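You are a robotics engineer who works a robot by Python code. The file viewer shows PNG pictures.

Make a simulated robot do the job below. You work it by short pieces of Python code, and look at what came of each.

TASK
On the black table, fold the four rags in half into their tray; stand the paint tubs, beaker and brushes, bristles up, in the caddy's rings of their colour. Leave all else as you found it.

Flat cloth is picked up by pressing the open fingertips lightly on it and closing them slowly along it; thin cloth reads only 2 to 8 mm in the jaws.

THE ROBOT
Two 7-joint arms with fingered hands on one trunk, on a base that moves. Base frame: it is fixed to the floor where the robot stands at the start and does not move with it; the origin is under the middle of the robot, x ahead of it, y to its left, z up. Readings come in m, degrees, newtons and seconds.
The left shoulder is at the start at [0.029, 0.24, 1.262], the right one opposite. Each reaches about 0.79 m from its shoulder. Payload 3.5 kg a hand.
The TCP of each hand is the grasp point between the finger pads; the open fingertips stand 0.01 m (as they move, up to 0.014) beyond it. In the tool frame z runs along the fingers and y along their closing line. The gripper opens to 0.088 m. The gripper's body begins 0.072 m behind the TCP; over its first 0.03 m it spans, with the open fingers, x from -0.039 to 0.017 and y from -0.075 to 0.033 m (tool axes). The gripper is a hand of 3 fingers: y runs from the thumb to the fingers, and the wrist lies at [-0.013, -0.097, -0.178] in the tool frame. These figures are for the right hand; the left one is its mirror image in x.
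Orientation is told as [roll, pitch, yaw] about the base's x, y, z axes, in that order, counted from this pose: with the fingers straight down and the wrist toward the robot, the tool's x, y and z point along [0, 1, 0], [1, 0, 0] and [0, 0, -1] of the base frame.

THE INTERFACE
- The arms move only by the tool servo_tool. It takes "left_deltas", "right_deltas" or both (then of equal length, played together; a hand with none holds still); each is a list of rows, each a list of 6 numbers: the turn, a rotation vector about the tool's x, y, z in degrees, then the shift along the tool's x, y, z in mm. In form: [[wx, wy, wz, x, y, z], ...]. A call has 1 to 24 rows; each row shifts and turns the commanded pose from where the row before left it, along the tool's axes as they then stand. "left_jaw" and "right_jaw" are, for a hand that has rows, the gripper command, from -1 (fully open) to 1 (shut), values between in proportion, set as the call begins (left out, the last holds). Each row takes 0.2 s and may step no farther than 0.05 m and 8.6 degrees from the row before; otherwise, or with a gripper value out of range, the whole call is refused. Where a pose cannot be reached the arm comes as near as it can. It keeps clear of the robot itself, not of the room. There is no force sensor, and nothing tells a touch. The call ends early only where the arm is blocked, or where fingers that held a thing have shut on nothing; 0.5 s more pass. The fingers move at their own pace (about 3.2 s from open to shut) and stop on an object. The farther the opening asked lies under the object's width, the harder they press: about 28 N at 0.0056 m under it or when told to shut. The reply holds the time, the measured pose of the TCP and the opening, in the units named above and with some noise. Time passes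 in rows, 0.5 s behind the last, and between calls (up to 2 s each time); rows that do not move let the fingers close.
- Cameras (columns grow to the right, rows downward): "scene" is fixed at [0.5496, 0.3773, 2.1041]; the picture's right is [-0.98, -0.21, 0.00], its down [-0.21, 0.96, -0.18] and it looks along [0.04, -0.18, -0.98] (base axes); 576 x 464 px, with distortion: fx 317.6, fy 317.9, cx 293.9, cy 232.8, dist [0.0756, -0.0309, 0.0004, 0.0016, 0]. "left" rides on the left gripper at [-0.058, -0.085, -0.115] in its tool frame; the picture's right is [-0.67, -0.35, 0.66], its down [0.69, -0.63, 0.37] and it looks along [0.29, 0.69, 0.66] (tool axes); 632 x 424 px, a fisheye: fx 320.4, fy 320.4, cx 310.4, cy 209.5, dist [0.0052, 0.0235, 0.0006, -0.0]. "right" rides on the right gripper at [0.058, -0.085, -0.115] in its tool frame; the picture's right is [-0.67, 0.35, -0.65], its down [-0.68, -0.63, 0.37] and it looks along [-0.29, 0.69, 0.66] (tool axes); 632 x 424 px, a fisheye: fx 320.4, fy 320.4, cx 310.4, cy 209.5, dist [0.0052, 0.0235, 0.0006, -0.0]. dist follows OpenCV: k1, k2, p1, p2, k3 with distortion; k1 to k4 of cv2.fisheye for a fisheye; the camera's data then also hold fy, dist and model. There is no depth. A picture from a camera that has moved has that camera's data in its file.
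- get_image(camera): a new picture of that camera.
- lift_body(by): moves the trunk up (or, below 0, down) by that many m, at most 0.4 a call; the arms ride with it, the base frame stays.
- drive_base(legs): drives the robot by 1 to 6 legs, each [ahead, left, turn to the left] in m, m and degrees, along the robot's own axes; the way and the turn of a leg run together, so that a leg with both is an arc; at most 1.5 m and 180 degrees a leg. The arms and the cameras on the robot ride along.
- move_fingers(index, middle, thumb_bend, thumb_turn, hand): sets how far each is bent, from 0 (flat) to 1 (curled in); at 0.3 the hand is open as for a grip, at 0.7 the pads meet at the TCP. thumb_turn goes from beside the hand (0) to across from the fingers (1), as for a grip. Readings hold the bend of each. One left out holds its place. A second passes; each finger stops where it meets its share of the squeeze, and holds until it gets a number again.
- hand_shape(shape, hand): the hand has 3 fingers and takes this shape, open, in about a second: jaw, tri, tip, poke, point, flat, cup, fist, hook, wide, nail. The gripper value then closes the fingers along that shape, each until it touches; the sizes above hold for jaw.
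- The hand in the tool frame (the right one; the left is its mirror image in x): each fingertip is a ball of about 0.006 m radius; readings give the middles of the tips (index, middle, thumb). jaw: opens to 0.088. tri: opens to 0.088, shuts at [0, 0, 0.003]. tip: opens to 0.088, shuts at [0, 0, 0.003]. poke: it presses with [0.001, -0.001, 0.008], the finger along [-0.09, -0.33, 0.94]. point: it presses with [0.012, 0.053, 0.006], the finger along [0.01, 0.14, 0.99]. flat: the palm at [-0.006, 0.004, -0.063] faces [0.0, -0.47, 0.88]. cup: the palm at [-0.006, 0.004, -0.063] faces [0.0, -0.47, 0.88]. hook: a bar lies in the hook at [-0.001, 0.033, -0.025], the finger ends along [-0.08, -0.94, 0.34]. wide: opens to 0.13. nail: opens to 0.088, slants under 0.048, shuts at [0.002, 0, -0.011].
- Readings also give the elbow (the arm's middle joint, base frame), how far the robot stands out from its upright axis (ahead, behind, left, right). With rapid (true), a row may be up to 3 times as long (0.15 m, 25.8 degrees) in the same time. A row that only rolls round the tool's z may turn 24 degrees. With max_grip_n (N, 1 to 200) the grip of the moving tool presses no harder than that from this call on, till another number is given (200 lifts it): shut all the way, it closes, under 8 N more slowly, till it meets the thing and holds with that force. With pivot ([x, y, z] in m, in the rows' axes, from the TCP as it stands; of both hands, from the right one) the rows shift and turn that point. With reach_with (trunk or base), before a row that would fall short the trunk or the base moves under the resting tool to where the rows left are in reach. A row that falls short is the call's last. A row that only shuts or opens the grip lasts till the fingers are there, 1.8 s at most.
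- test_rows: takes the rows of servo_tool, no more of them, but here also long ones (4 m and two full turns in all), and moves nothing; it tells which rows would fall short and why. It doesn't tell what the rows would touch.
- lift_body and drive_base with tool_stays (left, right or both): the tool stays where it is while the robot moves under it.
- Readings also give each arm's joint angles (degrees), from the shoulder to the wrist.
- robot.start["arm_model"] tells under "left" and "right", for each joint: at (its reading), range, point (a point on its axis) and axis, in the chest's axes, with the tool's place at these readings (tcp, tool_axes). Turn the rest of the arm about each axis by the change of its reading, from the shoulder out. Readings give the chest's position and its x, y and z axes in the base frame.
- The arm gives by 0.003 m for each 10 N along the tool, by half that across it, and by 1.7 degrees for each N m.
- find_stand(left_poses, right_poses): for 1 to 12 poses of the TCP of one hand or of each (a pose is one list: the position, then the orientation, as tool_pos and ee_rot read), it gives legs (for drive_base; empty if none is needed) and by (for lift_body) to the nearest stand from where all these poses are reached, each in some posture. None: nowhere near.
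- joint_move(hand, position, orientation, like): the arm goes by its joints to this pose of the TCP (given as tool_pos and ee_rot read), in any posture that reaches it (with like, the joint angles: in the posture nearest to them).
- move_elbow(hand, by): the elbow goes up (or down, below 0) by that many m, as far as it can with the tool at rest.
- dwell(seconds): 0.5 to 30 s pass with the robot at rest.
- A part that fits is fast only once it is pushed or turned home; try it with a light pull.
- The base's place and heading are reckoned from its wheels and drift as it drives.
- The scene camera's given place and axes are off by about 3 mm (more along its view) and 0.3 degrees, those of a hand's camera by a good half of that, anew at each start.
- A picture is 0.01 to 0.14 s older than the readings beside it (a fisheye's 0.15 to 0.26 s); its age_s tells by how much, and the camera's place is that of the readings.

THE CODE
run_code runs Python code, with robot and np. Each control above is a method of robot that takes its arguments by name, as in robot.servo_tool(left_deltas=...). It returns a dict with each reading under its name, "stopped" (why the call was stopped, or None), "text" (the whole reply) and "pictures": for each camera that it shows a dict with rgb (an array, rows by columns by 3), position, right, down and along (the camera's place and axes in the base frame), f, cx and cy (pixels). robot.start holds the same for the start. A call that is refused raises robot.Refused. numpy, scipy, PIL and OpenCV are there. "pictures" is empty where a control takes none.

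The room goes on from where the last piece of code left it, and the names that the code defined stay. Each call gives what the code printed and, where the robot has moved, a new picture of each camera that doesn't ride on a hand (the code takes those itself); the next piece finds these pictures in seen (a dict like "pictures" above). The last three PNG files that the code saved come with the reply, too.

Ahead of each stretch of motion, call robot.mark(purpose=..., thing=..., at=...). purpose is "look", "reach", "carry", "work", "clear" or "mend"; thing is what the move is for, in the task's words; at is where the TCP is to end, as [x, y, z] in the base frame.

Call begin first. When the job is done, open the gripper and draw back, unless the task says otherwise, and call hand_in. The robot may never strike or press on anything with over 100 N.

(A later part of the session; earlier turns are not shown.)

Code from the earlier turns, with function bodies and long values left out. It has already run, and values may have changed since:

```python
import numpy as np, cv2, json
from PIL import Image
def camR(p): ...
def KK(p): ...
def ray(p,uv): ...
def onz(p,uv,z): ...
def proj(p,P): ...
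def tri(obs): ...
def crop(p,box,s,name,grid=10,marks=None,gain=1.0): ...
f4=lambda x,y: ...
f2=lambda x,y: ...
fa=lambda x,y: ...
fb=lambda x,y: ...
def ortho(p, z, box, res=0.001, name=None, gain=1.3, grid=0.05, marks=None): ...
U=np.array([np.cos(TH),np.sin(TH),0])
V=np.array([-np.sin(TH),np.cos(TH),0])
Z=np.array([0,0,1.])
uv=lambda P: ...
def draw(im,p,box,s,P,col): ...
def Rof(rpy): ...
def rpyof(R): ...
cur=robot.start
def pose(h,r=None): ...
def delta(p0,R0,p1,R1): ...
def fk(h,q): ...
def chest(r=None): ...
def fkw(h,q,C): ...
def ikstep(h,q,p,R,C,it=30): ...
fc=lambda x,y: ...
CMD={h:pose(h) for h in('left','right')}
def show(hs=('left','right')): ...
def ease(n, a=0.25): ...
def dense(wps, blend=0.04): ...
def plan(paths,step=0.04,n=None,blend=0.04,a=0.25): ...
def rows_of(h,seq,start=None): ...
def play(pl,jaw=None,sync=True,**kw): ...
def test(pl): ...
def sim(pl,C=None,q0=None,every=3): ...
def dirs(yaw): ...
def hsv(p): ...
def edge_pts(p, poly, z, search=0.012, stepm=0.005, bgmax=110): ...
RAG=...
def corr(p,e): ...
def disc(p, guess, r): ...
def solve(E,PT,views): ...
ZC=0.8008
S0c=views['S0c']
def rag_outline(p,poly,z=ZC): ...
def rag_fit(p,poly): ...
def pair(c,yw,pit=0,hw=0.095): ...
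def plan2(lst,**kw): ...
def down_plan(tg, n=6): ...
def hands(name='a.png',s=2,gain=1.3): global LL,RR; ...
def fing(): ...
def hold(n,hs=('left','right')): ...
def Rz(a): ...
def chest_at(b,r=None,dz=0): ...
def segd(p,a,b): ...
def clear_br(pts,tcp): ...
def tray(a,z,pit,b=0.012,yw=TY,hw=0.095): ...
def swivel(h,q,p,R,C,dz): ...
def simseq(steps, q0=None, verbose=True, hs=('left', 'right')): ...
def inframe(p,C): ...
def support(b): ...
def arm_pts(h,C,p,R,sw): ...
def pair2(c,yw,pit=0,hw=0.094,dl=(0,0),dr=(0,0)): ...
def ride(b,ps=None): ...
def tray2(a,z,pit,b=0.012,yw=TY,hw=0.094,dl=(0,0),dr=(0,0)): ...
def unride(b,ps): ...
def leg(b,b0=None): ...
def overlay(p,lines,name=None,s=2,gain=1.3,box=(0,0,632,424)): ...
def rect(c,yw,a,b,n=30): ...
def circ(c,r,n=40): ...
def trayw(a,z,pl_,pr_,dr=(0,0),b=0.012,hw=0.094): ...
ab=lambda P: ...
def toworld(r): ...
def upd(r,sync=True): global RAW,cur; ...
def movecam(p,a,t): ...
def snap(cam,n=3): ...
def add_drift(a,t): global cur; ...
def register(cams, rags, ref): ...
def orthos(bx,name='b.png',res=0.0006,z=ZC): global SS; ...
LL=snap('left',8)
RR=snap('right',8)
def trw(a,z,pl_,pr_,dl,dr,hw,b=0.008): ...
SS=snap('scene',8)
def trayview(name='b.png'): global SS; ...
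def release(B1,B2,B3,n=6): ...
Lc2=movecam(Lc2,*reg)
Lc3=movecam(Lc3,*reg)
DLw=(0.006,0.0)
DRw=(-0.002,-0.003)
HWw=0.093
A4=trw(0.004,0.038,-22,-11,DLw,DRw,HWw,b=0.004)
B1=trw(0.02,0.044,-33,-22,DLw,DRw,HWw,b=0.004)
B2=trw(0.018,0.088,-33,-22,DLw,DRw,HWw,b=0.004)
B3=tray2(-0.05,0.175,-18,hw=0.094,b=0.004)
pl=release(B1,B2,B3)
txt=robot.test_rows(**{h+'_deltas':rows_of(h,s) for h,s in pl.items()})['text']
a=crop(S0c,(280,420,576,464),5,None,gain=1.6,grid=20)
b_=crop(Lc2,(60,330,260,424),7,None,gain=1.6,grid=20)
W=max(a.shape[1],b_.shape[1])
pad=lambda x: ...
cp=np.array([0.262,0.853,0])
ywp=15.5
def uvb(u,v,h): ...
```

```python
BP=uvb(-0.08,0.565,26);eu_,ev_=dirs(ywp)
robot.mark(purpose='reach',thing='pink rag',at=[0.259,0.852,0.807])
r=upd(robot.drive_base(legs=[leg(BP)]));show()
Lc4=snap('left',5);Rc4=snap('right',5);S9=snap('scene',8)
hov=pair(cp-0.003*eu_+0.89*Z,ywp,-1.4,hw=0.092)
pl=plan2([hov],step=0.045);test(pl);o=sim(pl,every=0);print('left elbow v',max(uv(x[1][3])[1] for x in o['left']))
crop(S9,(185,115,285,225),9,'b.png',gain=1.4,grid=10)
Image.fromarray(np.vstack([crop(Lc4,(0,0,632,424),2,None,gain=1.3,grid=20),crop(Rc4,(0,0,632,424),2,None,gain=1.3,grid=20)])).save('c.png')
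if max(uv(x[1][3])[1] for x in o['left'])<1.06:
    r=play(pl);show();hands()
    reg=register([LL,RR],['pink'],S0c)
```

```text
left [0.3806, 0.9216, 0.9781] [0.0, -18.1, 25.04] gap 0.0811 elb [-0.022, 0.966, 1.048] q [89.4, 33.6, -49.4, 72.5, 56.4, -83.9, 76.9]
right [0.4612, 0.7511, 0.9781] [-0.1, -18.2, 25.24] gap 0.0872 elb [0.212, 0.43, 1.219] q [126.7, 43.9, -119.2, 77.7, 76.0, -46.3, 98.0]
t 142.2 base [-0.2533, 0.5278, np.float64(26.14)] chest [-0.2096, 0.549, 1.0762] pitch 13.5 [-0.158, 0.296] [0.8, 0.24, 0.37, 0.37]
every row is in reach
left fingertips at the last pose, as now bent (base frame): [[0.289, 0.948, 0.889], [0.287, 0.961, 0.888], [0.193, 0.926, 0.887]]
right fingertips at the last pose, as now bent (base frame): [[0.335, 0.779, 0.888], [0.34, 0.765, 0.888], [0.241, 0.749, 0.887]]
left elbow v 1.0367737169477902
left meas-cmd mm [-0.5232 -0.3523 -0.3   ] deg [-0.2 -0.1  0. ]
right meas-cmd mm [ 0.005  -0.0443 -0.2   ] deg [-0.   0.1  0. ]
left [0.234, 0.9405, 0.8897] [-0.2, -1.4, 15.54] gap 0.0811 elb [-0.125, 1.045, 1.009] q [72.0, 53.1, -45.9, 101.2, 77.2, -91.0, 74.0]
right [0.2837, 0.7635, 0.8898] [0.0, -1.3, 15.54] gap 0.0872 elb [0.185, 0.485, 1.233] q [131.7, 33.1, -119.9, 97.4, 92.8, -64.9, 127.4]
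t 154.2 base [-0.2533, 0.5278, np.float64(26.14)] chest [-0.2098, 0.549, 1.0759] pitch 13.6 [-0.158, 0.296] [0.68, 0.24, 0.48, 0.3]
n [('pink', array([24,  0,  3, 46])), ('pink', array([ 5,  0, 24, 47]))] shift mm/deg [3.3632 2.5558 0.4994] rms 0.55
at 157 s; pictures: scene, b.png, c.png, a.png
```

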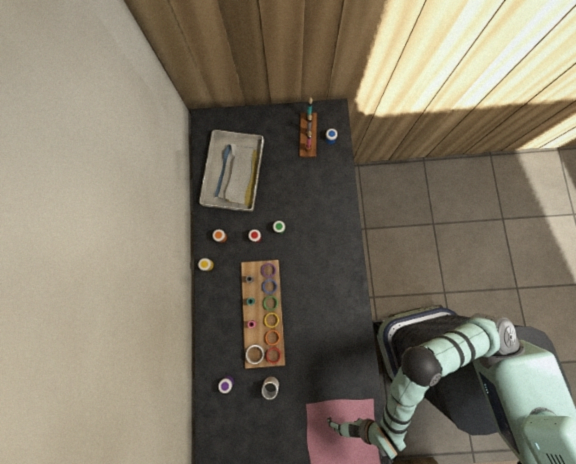

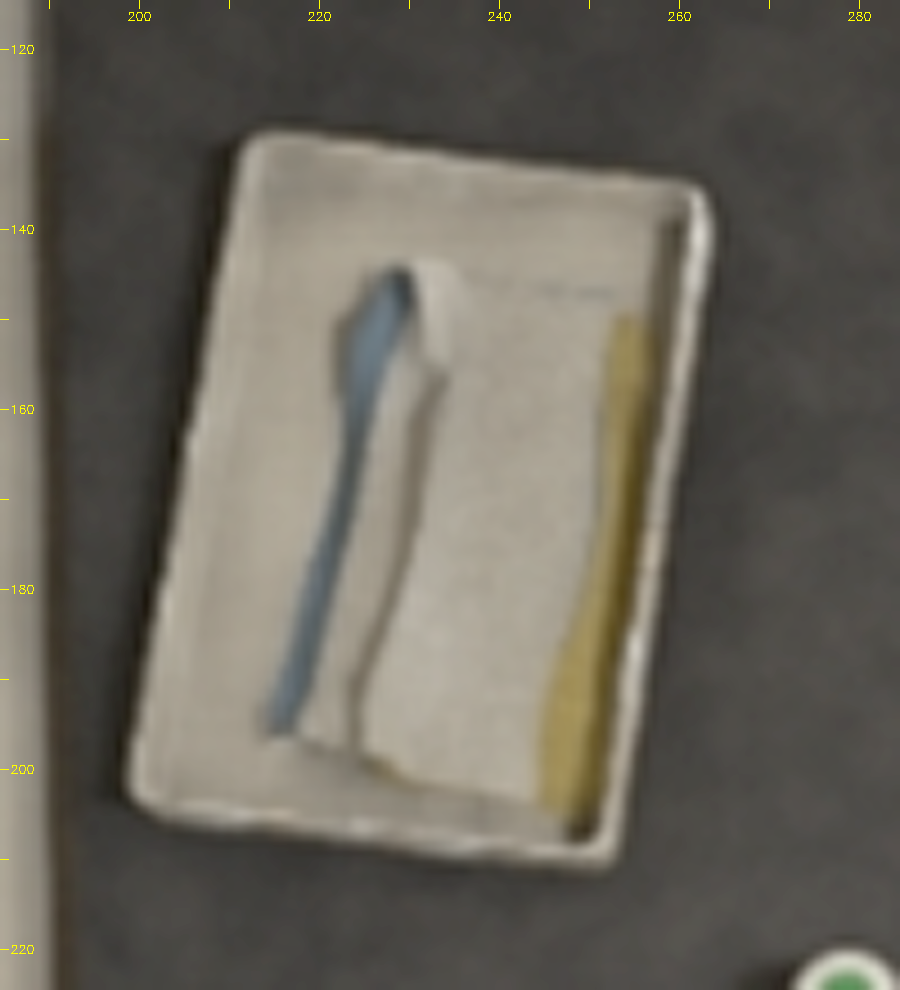

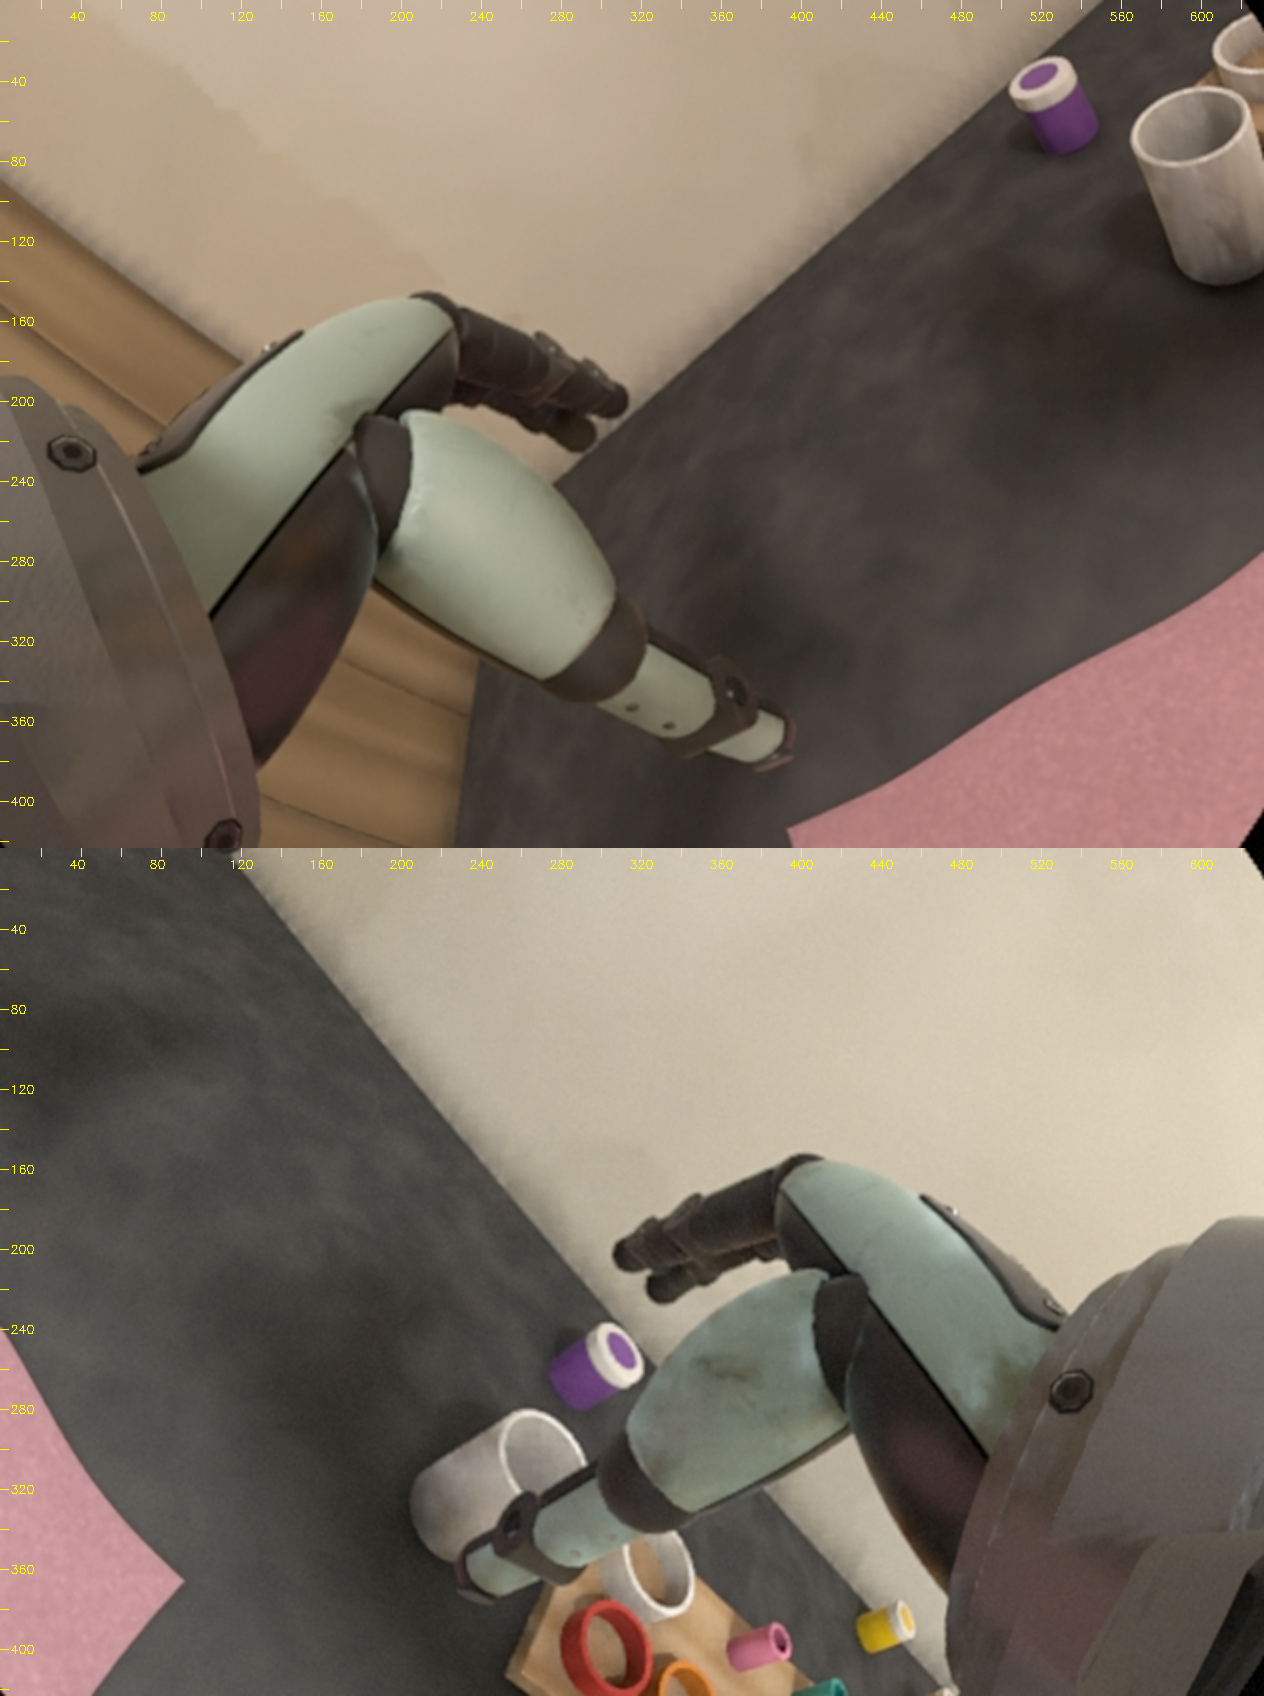

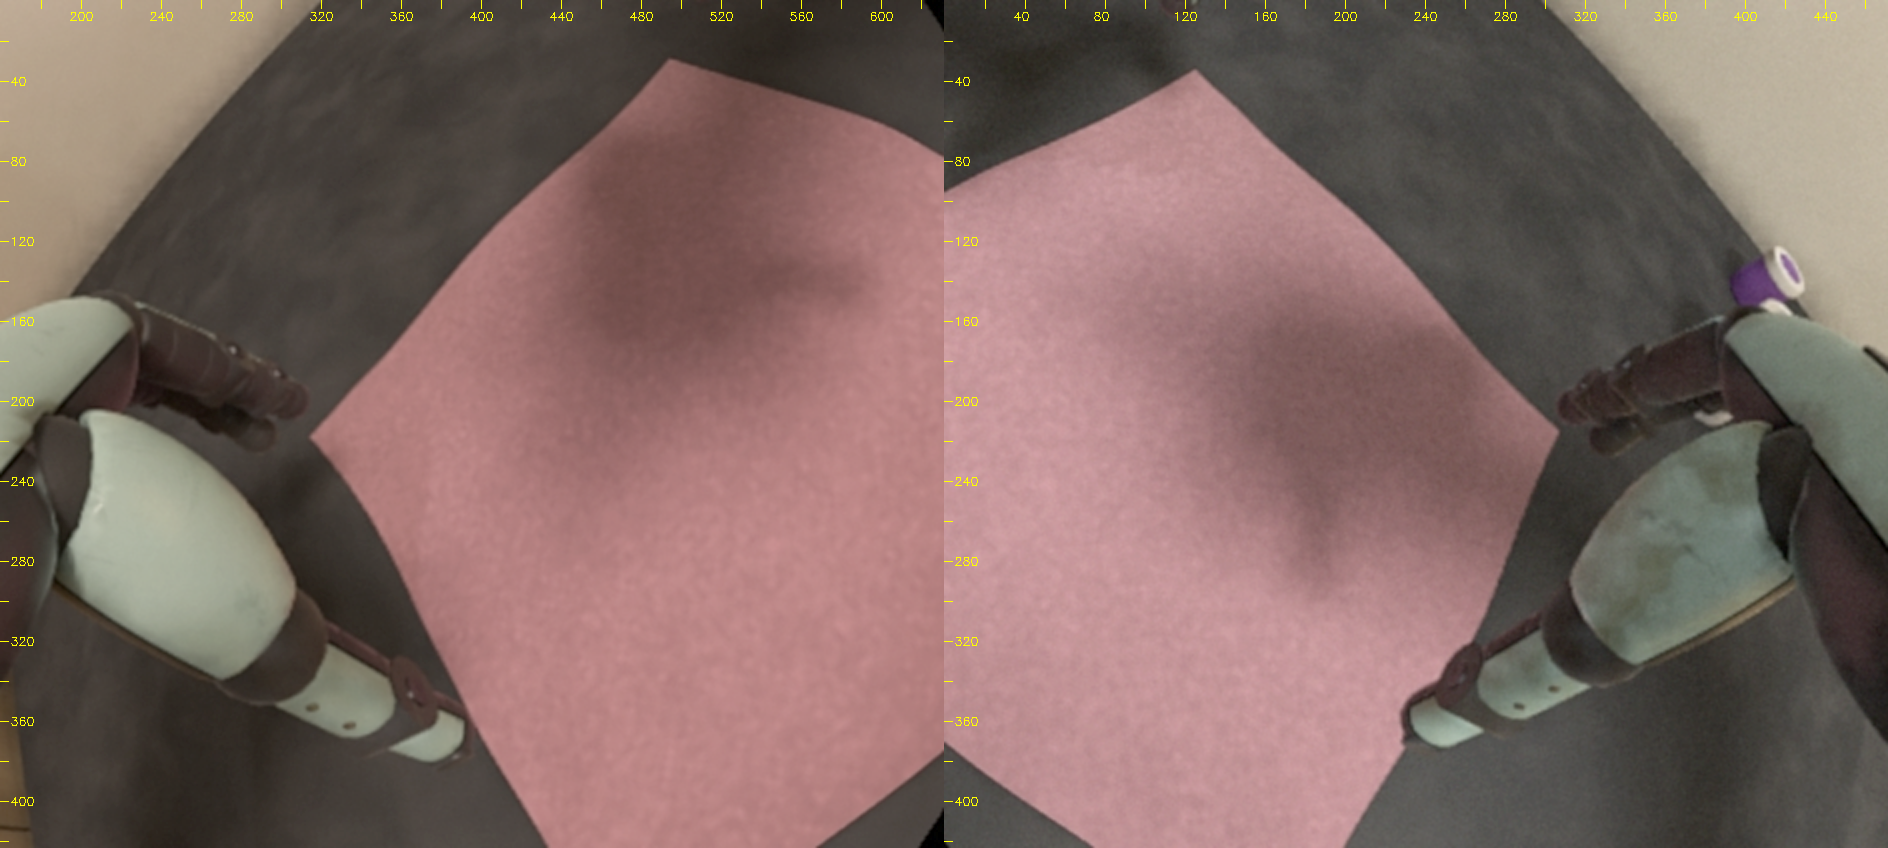

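```python
add_drift(*reg);Lc4=movecam(Lc4,*reg);Rc4=movecam(Rc4,*reg)
cp=(CMD['left'][0]+CMD['right'][0])/2;cp[2]=0;ywp=float(rpyof(CMD['left'][1])[2]);eu_,ev_=dirs(ywp);print(cp,ywp)
low=pair(cp+0.8074*Z,ywp,-1.4,hw=0.091)
pl=down_plan(low,6)
r=play(pl,jaw=-1.0);fing()
r=play(hold(2),jaw=1.0,max_grip_n=17);print(cur['t']);fing()
low=pair(cp+0.809*Z,ywp,-1.4,hw=0.091)
r=play({h:[low[h]]*4 for h in low},jaw=1.0);print(cur['t']);fing()
hands();orthos((0.08,0.44,0.67,1.04))
for h in('left','right'):
    p,R=pose(h);print(h,np.array(cur[h+'_fingertips'])@R.T+p)
```

```text
drift now 0.74 [0.0085 0.0004 0.    ]
[0.2625 0.8547 0.    ] 15.999371178012884
left meas-cmd mm [-0.5973 -0.1083  1.9   ] deg [-0.1  0.1  0.1]
right meas-cmd mm [-0.1614  0.3418  1.8   ] deg [0.  0.2 0. ]
L [[-0.005, 0.0484, 0.0017], [0.0084, 0.0504, 0.0034], [-0.0002, -0.052, 0.0012]] [0.31, 0.3, 0.34, 0.98] 0.0809 
R [[0.0051, 0.0488, 0.003], [-0.0099, 0.0501, 0.0028], [-0.0005, -0.05, 0.0012]] [0.31, 0.3, 0.33, 0.97] 0.0872
left meas-cmd mm [-2.1973 -0.8083  2.7   ] deg [-0.3  0.4  0.1]
right meas-cmd mm [-0.5614 -0.0582  2.2   ] deg [ 0.1 -0.1  0. ]
165.2
L [[-0.003, 0.0022, -0.0011], [0.0096, 0.0134, 0.0012], [-0.0004, -0.0183, 0.0015]] [0.73, 0.66, 0.56, 1.0] 0.0238 
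R [[0.0047, 0.0123, 0.0019], [-0.0105, -0.0023, 0.0], [0.0011, 0.0002, -0.0023]] [0.65, 0.73, 0.68, 1.0] 0.0071
left meas-cmd mm [ 0.2027 -0.9083  2.3   ] deg [-0.1 -0.1  0. ]
right meas-cmd mm [-0.4614 -0.1582  1.7   ] deg [0.2 0.1 0. ]
166.8
L [[-0.0051, -0.0034, 0.0022], [0.0107, -0.0008, 0.0029], [-0.0004, -0.0139, 0.0019]] [0.72, 0.72, 0.6, 1.0] 0.0 
R [[0.0055, 0.0121, 0.0021], [-0.0083, -0.0071, 0.0], [0.0023, 0.0013, -0.0011]] [0.65, 0.74, 0.71, 1.0] 0.0027
left [[0.2358 0.9355 0.809 ]
 [0.2339 0.9514 0.8084]
 [0.2244 0.9371 0.809 ]]
right [[0.2973 0.7757 0.8089]
 [0.2826 0.7572 0.8105]
 [0.2877 0.7697 0.8118]]
at 167 s; pictures: scene, a.png, b.png
```

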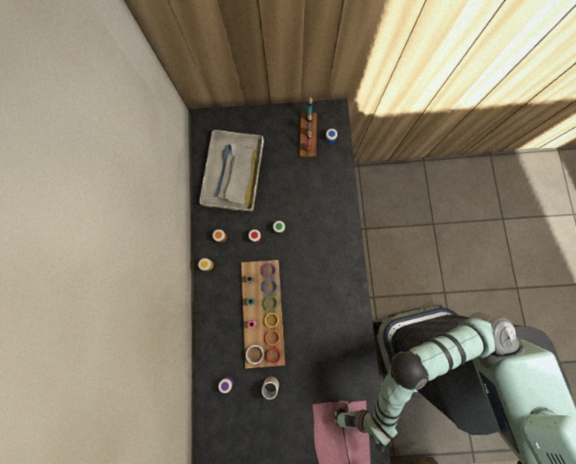

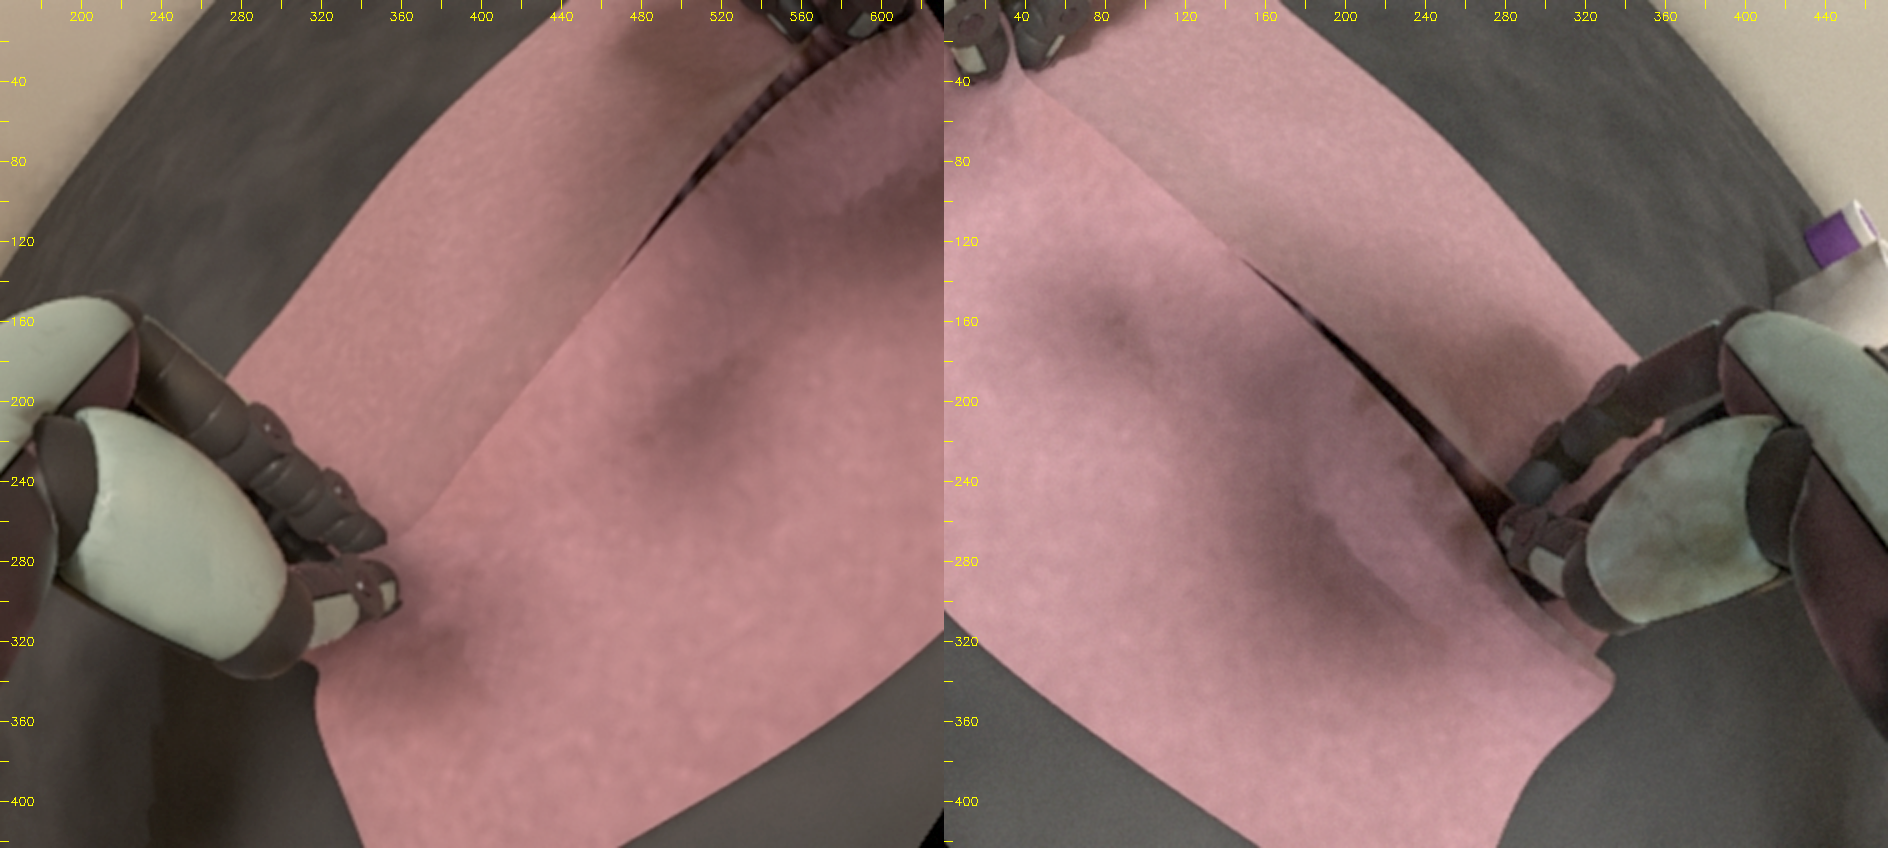

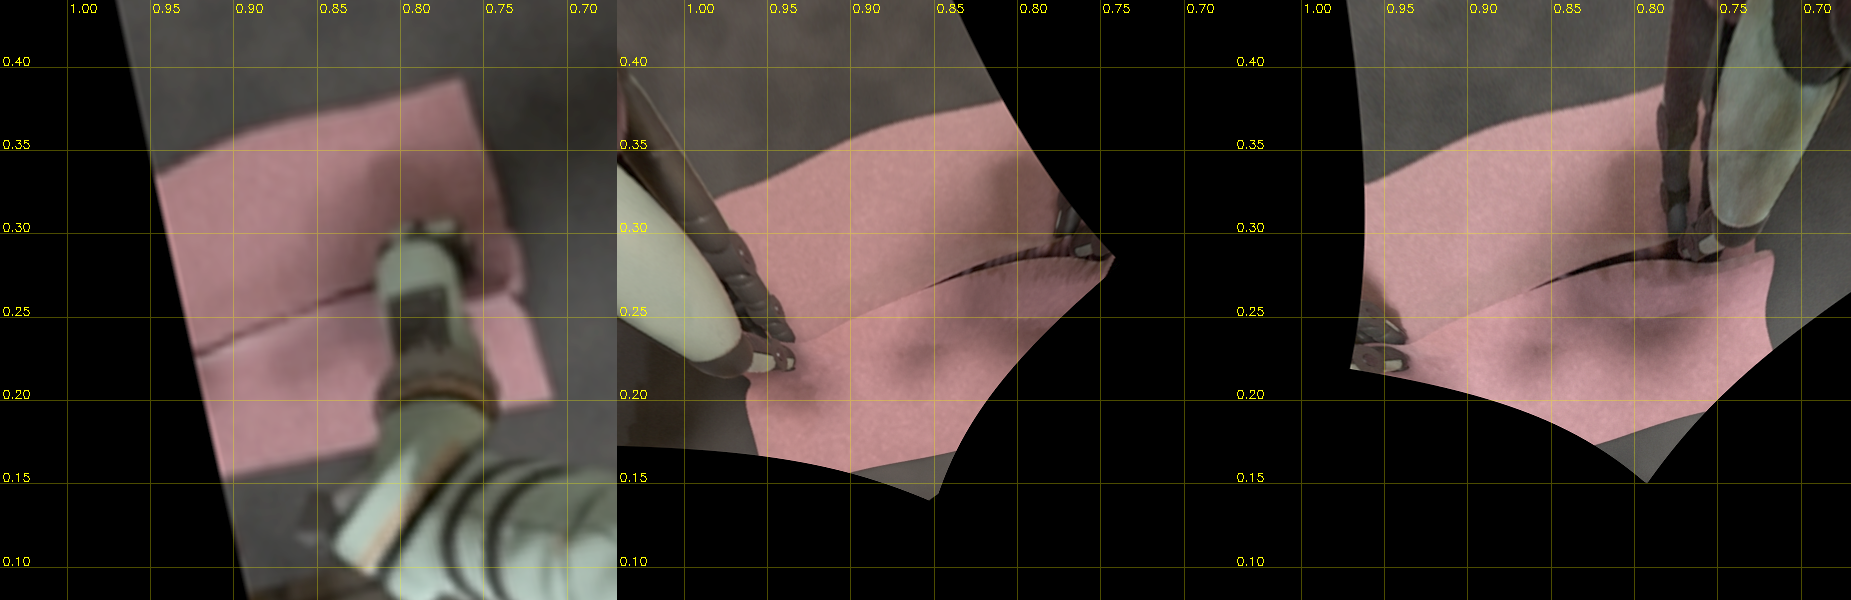

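```python
import inspect
show(); fing()
print(cur.keys())
```

```text
left [0.2376, 0.9413, 0.8113] [-0.1, -1.5, 16.04] gap 0.0 elb [-0.131, 1.034, 0.966] q [64.3, 49.3, -48.3, 98.1, 65.1, -81.9, 70.9]
right [0.2871, 0.7671, 0.8107] [0.2, -1.4, 16.04] gap 0.0027 elb [0.201, 0.512, 1.182] q [123.3, 27.2, -123.0, 94.0, 82.2, -62.1, 135.5]
t 166.8 base [-0.2471, 0.5259, np.float64(26.64)] chest [-0.2044, 0.5466, 1.0753] pitch 13.5 [-0.158, 0.296] [0.65, 0.24, 0.48, 0.3]
L [[-0.0051, -0.0034, 0.0022], [0.0107, -0.0008, 0.0029], [-0.0004, -0.0139, 0.0019]] [0.72, 0.72, 0.6, 1.0] 0.0 
R [[0.0055, 0.0121, 0.0021], [-0.0083, -0.0071, 0.0], [0.0023, 0.0013, -0.0011]] [0.65, 0.74, 0.71, 1.0] 0.0027
dict_keys(['stopped', 'text', 't', 'left_tool_pos', 'left_ee_rot', 'left_finger_gap', 'left_shape', 'left_bend', 'left_fingertips', 'left_joint angles', 'left_elbow', 'right_tool_pos', 'right_ee_rot', 'right_finger_gap', 'right_shape', 'right_bend', 'right_fingertips', 'right_joint angles', 'right_elbow', "left joints allow a turn about the tool's z of", "right joints allow a turn about the tool's z of", 'trunk travel left (down, up)', 'robot x, y, heading', 'stands out', 'chest position', 'chest axes', 'pictures'])
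at 167 s; pictures: none, as the robot has not moved
```

```python
hands(); orthos((0.05,0.48,0.62,1.08),res=0.0008)
```

```text
at 167 s; pictures: a.png, b.png
```

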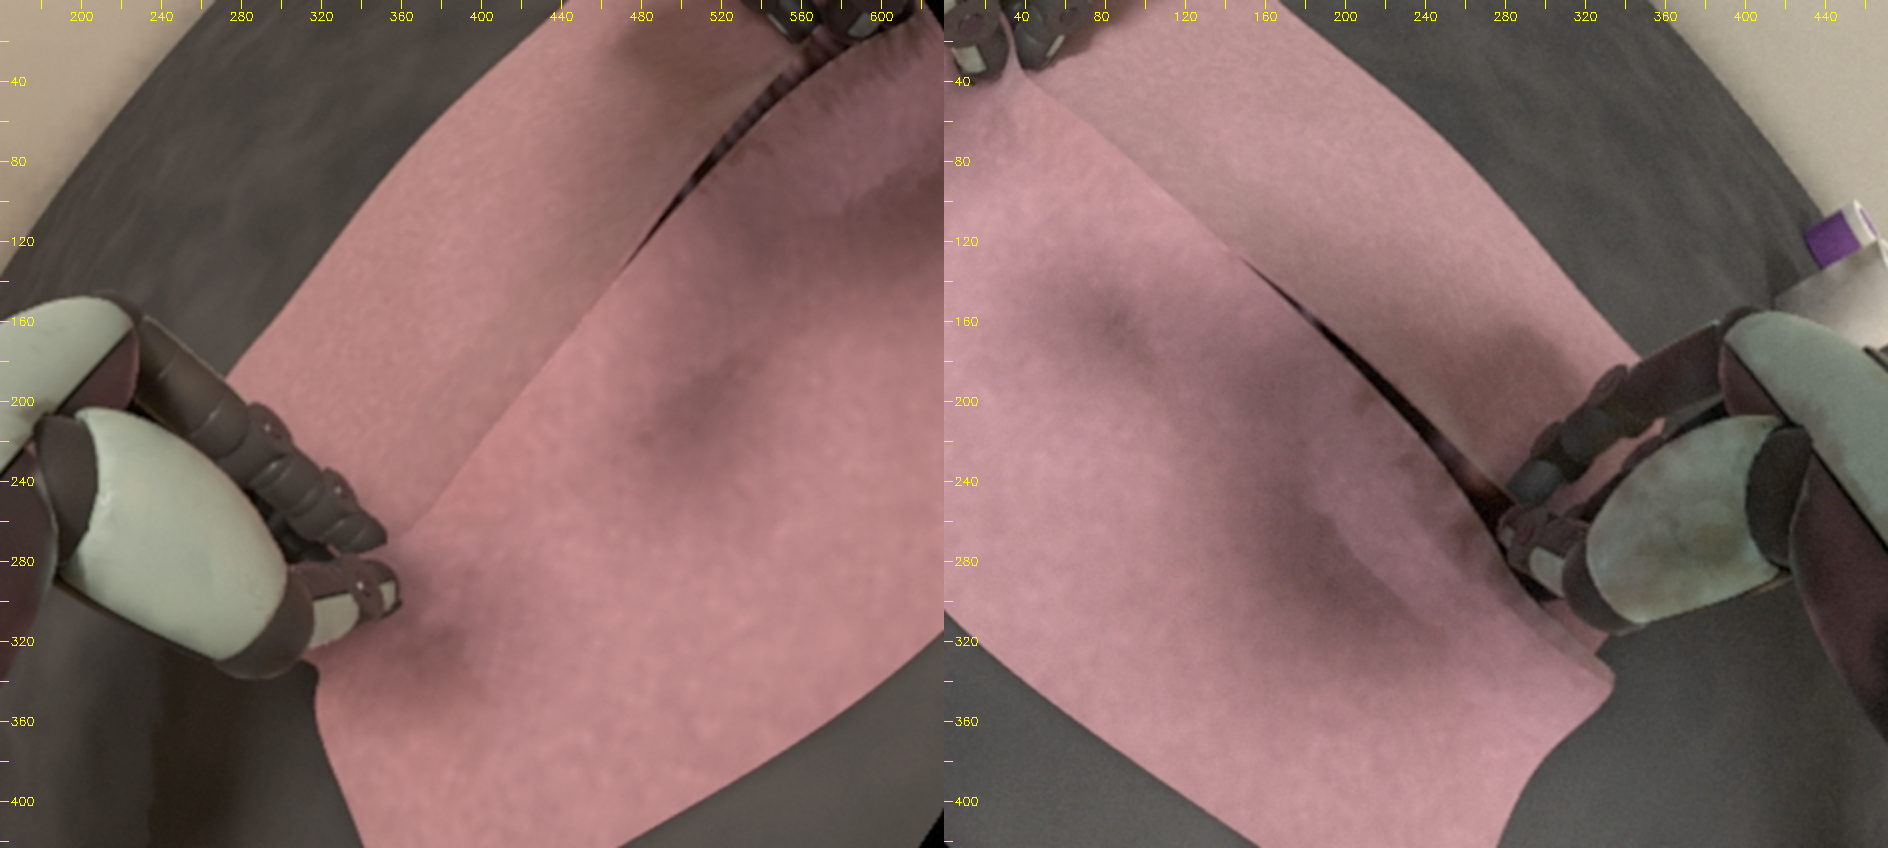

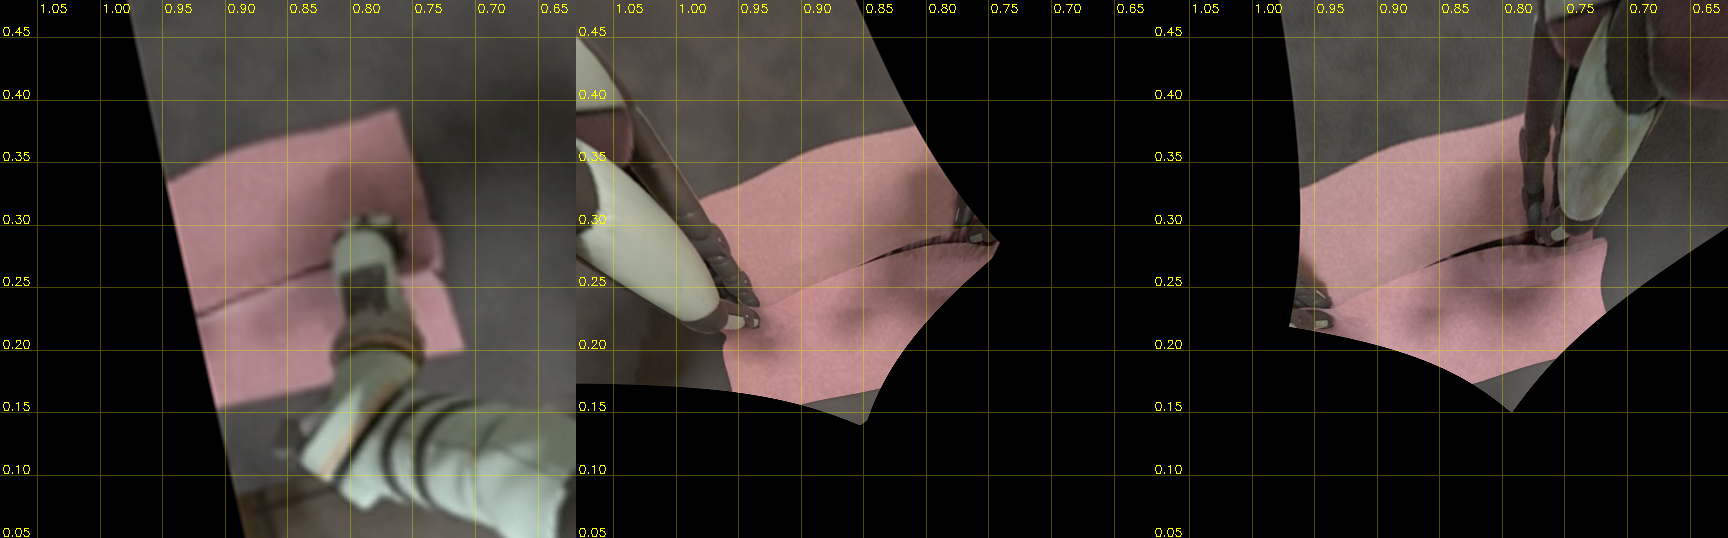

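```python
p,R=CMD['right'];print(p,CMD['left'][0])
tg=(np.array([p[0],p[1],0.842]),R)
robot.mark(purpose='carry',thing='pink rag',at=[float(x) for x in tg[0]])
play(plan({'right':[tg]},step=0.012))
fing();hands()
```

```text
[0.2876 0.7673 0.809 ] [0.2374 0.9422 0.809 ]
right meas-cmd mm [-0.9614  0.0418  0.2   ] deg [-0.   0.1  0.1]
L [[-0.0056, -0.0027, 0.0019], [0.0064, -0.0031, 0.0017], [-0.0004, -0.0139, 0.0019]] [0.72, 0.73, 0.62, 1.0] 0.0 
R [[0.0055, 0.0121, 0.0021], [-0.0082, -0.0069, -0.0001], [0.0023, 0.0013, -0.0011]] [0.65, 0.74, 0.71, 1.0] 0.0039
at 168 s; pictures: scene, a.png
```

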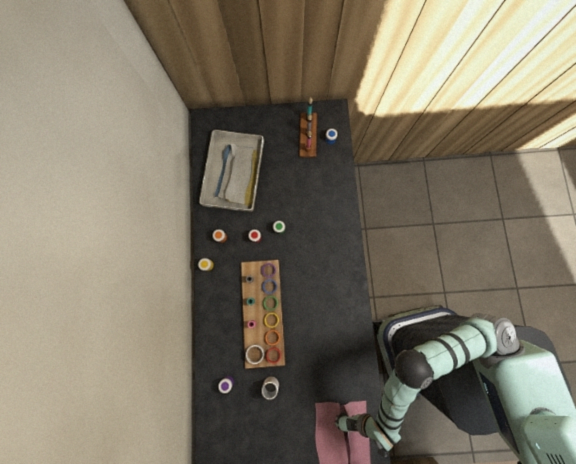

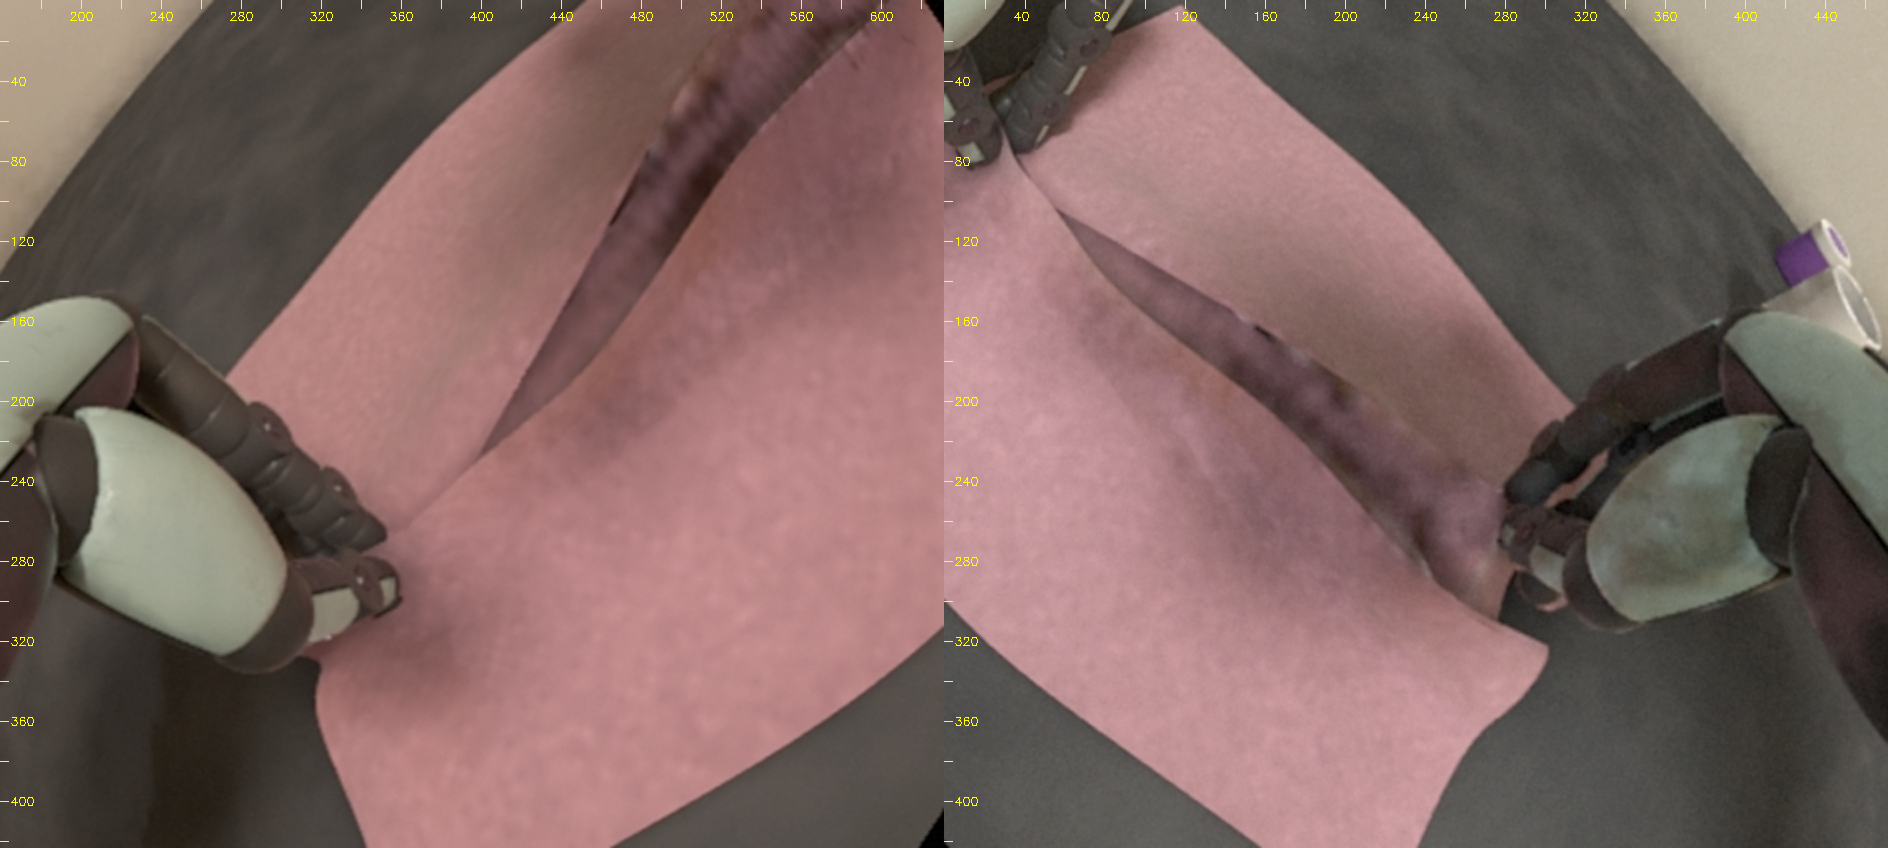

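```python
orthos((0.12,0.44,0.66,1.02),res=0.0006)
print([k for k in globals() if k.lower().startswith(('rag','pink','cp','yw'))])
for k in ['RAGS','rags','pink','PINK']:
    if k in globals(): print(k,globals()[k])
```

```text
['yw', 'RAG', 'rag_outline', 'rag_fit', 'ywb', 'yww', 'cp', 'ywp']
at 168 s; pictures: b.png
```

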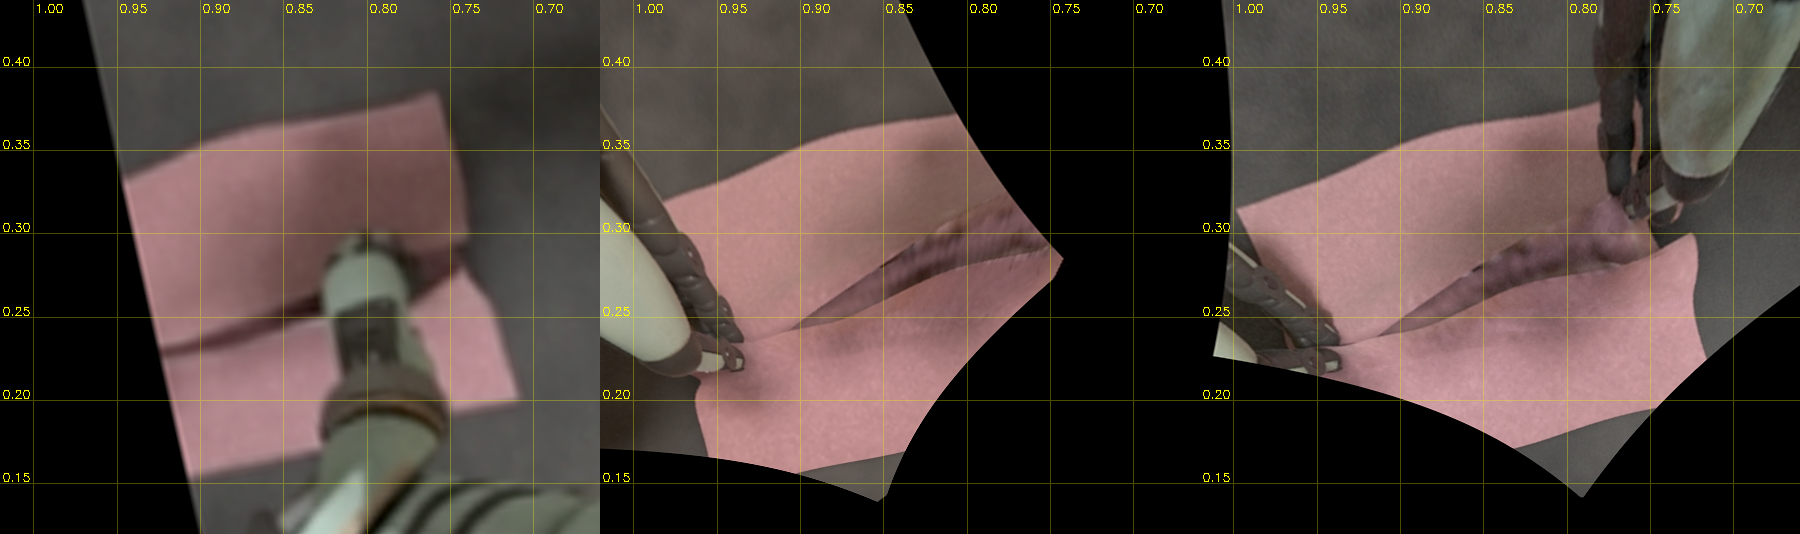

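```python
print(RAG)
# ridge end: scene ortho (0.279,0.744) ; right cam px (301,322)
ps=proj(SS,np.array([[0.279,0.744,ZC]]))[0]
X,e=tri([(SS,ps),(RR,(301,322))]);print(X,e)
eu_,ev_=dirs(ywp)
for nm,P in dict(farR=(0.385,0.757),nearR=(0.20,0.71),crest=X[:2],tcpR=CMD['right'][0][:2],farL=(0.314,0.997),nearL=(0.152,0.907),tcpL=CMD['left'][0][:2]).items():
    d=np.array(P)-np.array(cp[:2]);print(nm,round(d@eu_[:2],4),round(d@ev_[:2],4))
```

```text
{'yellow': array([[ 0.6797, -0.1393],
       [ 0.4294, -0.1964],
       [ 0.3714,  0.0495],
       [ 0.6197,  0.1059]]), 'blue': array([[0.5955, 0.1677],
       [0.3504, 0.0996],
       [0.2777, 0.3423],
       [0.5235, 0.4097]]), 'white': array([[0.5021, 0.4559],
       [0.2513, 0.4044],
       [0.1976, 0.6501],
       [0.4465, 0.7035]]), 'pink': array([[0.417, 0.767],
       [0.174, 0.697],
       [0.106, 0.939],
       [0.349, 1.009]])}
[0.2837 0.7373 0.824 ] [0.00021389245371104503, 0.00021389245371116592]
farR 0.0908 -0.1277
nearR -0.1 -0.1219
crest -0.012 -0.1187
tcpR -0.0 -0.091
farL 0.0887 0.1226
nearL -0.0918 0.0807
tcpL 0.0 0.091
at 168 s; pictures: none, as the robot has not moved
```

```python
p,R=CMD['right']
tg=(p-0.012*eu_+0.004*Z,R)
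robot.mark(purpose='mend',thing='pink rag',at=[float(x) for x in tg[0]-0.035*Z])
play(plan({'right':[tg]},n=9),jaw=-0.7)
fing();hands();orthos((0.12,0.44,0.66,1.02),res=0.0006)
```

```text
right meas-cmd mm [ 0.0738 -0.5506  0.1   ] deg [0.1 0.1 0.1]
L [[-0.0056, -0.0027, 0.0019], [0.0064, -0.0031, 0.0017], [-0.0004, -0.0139, 0.0019]] [0.72, 0.73, 0.62, 1.0] 0.0 
R [[0.0053, 0.0433, 0.0029], [-0.0086, 0.0422, 0.003], [0.0003, -0.0451, 0.0016]] [0.36, 0.36, 0.36, 0.98] 0.0753
at 171 s; pictures: scene, a.png, b.png
```

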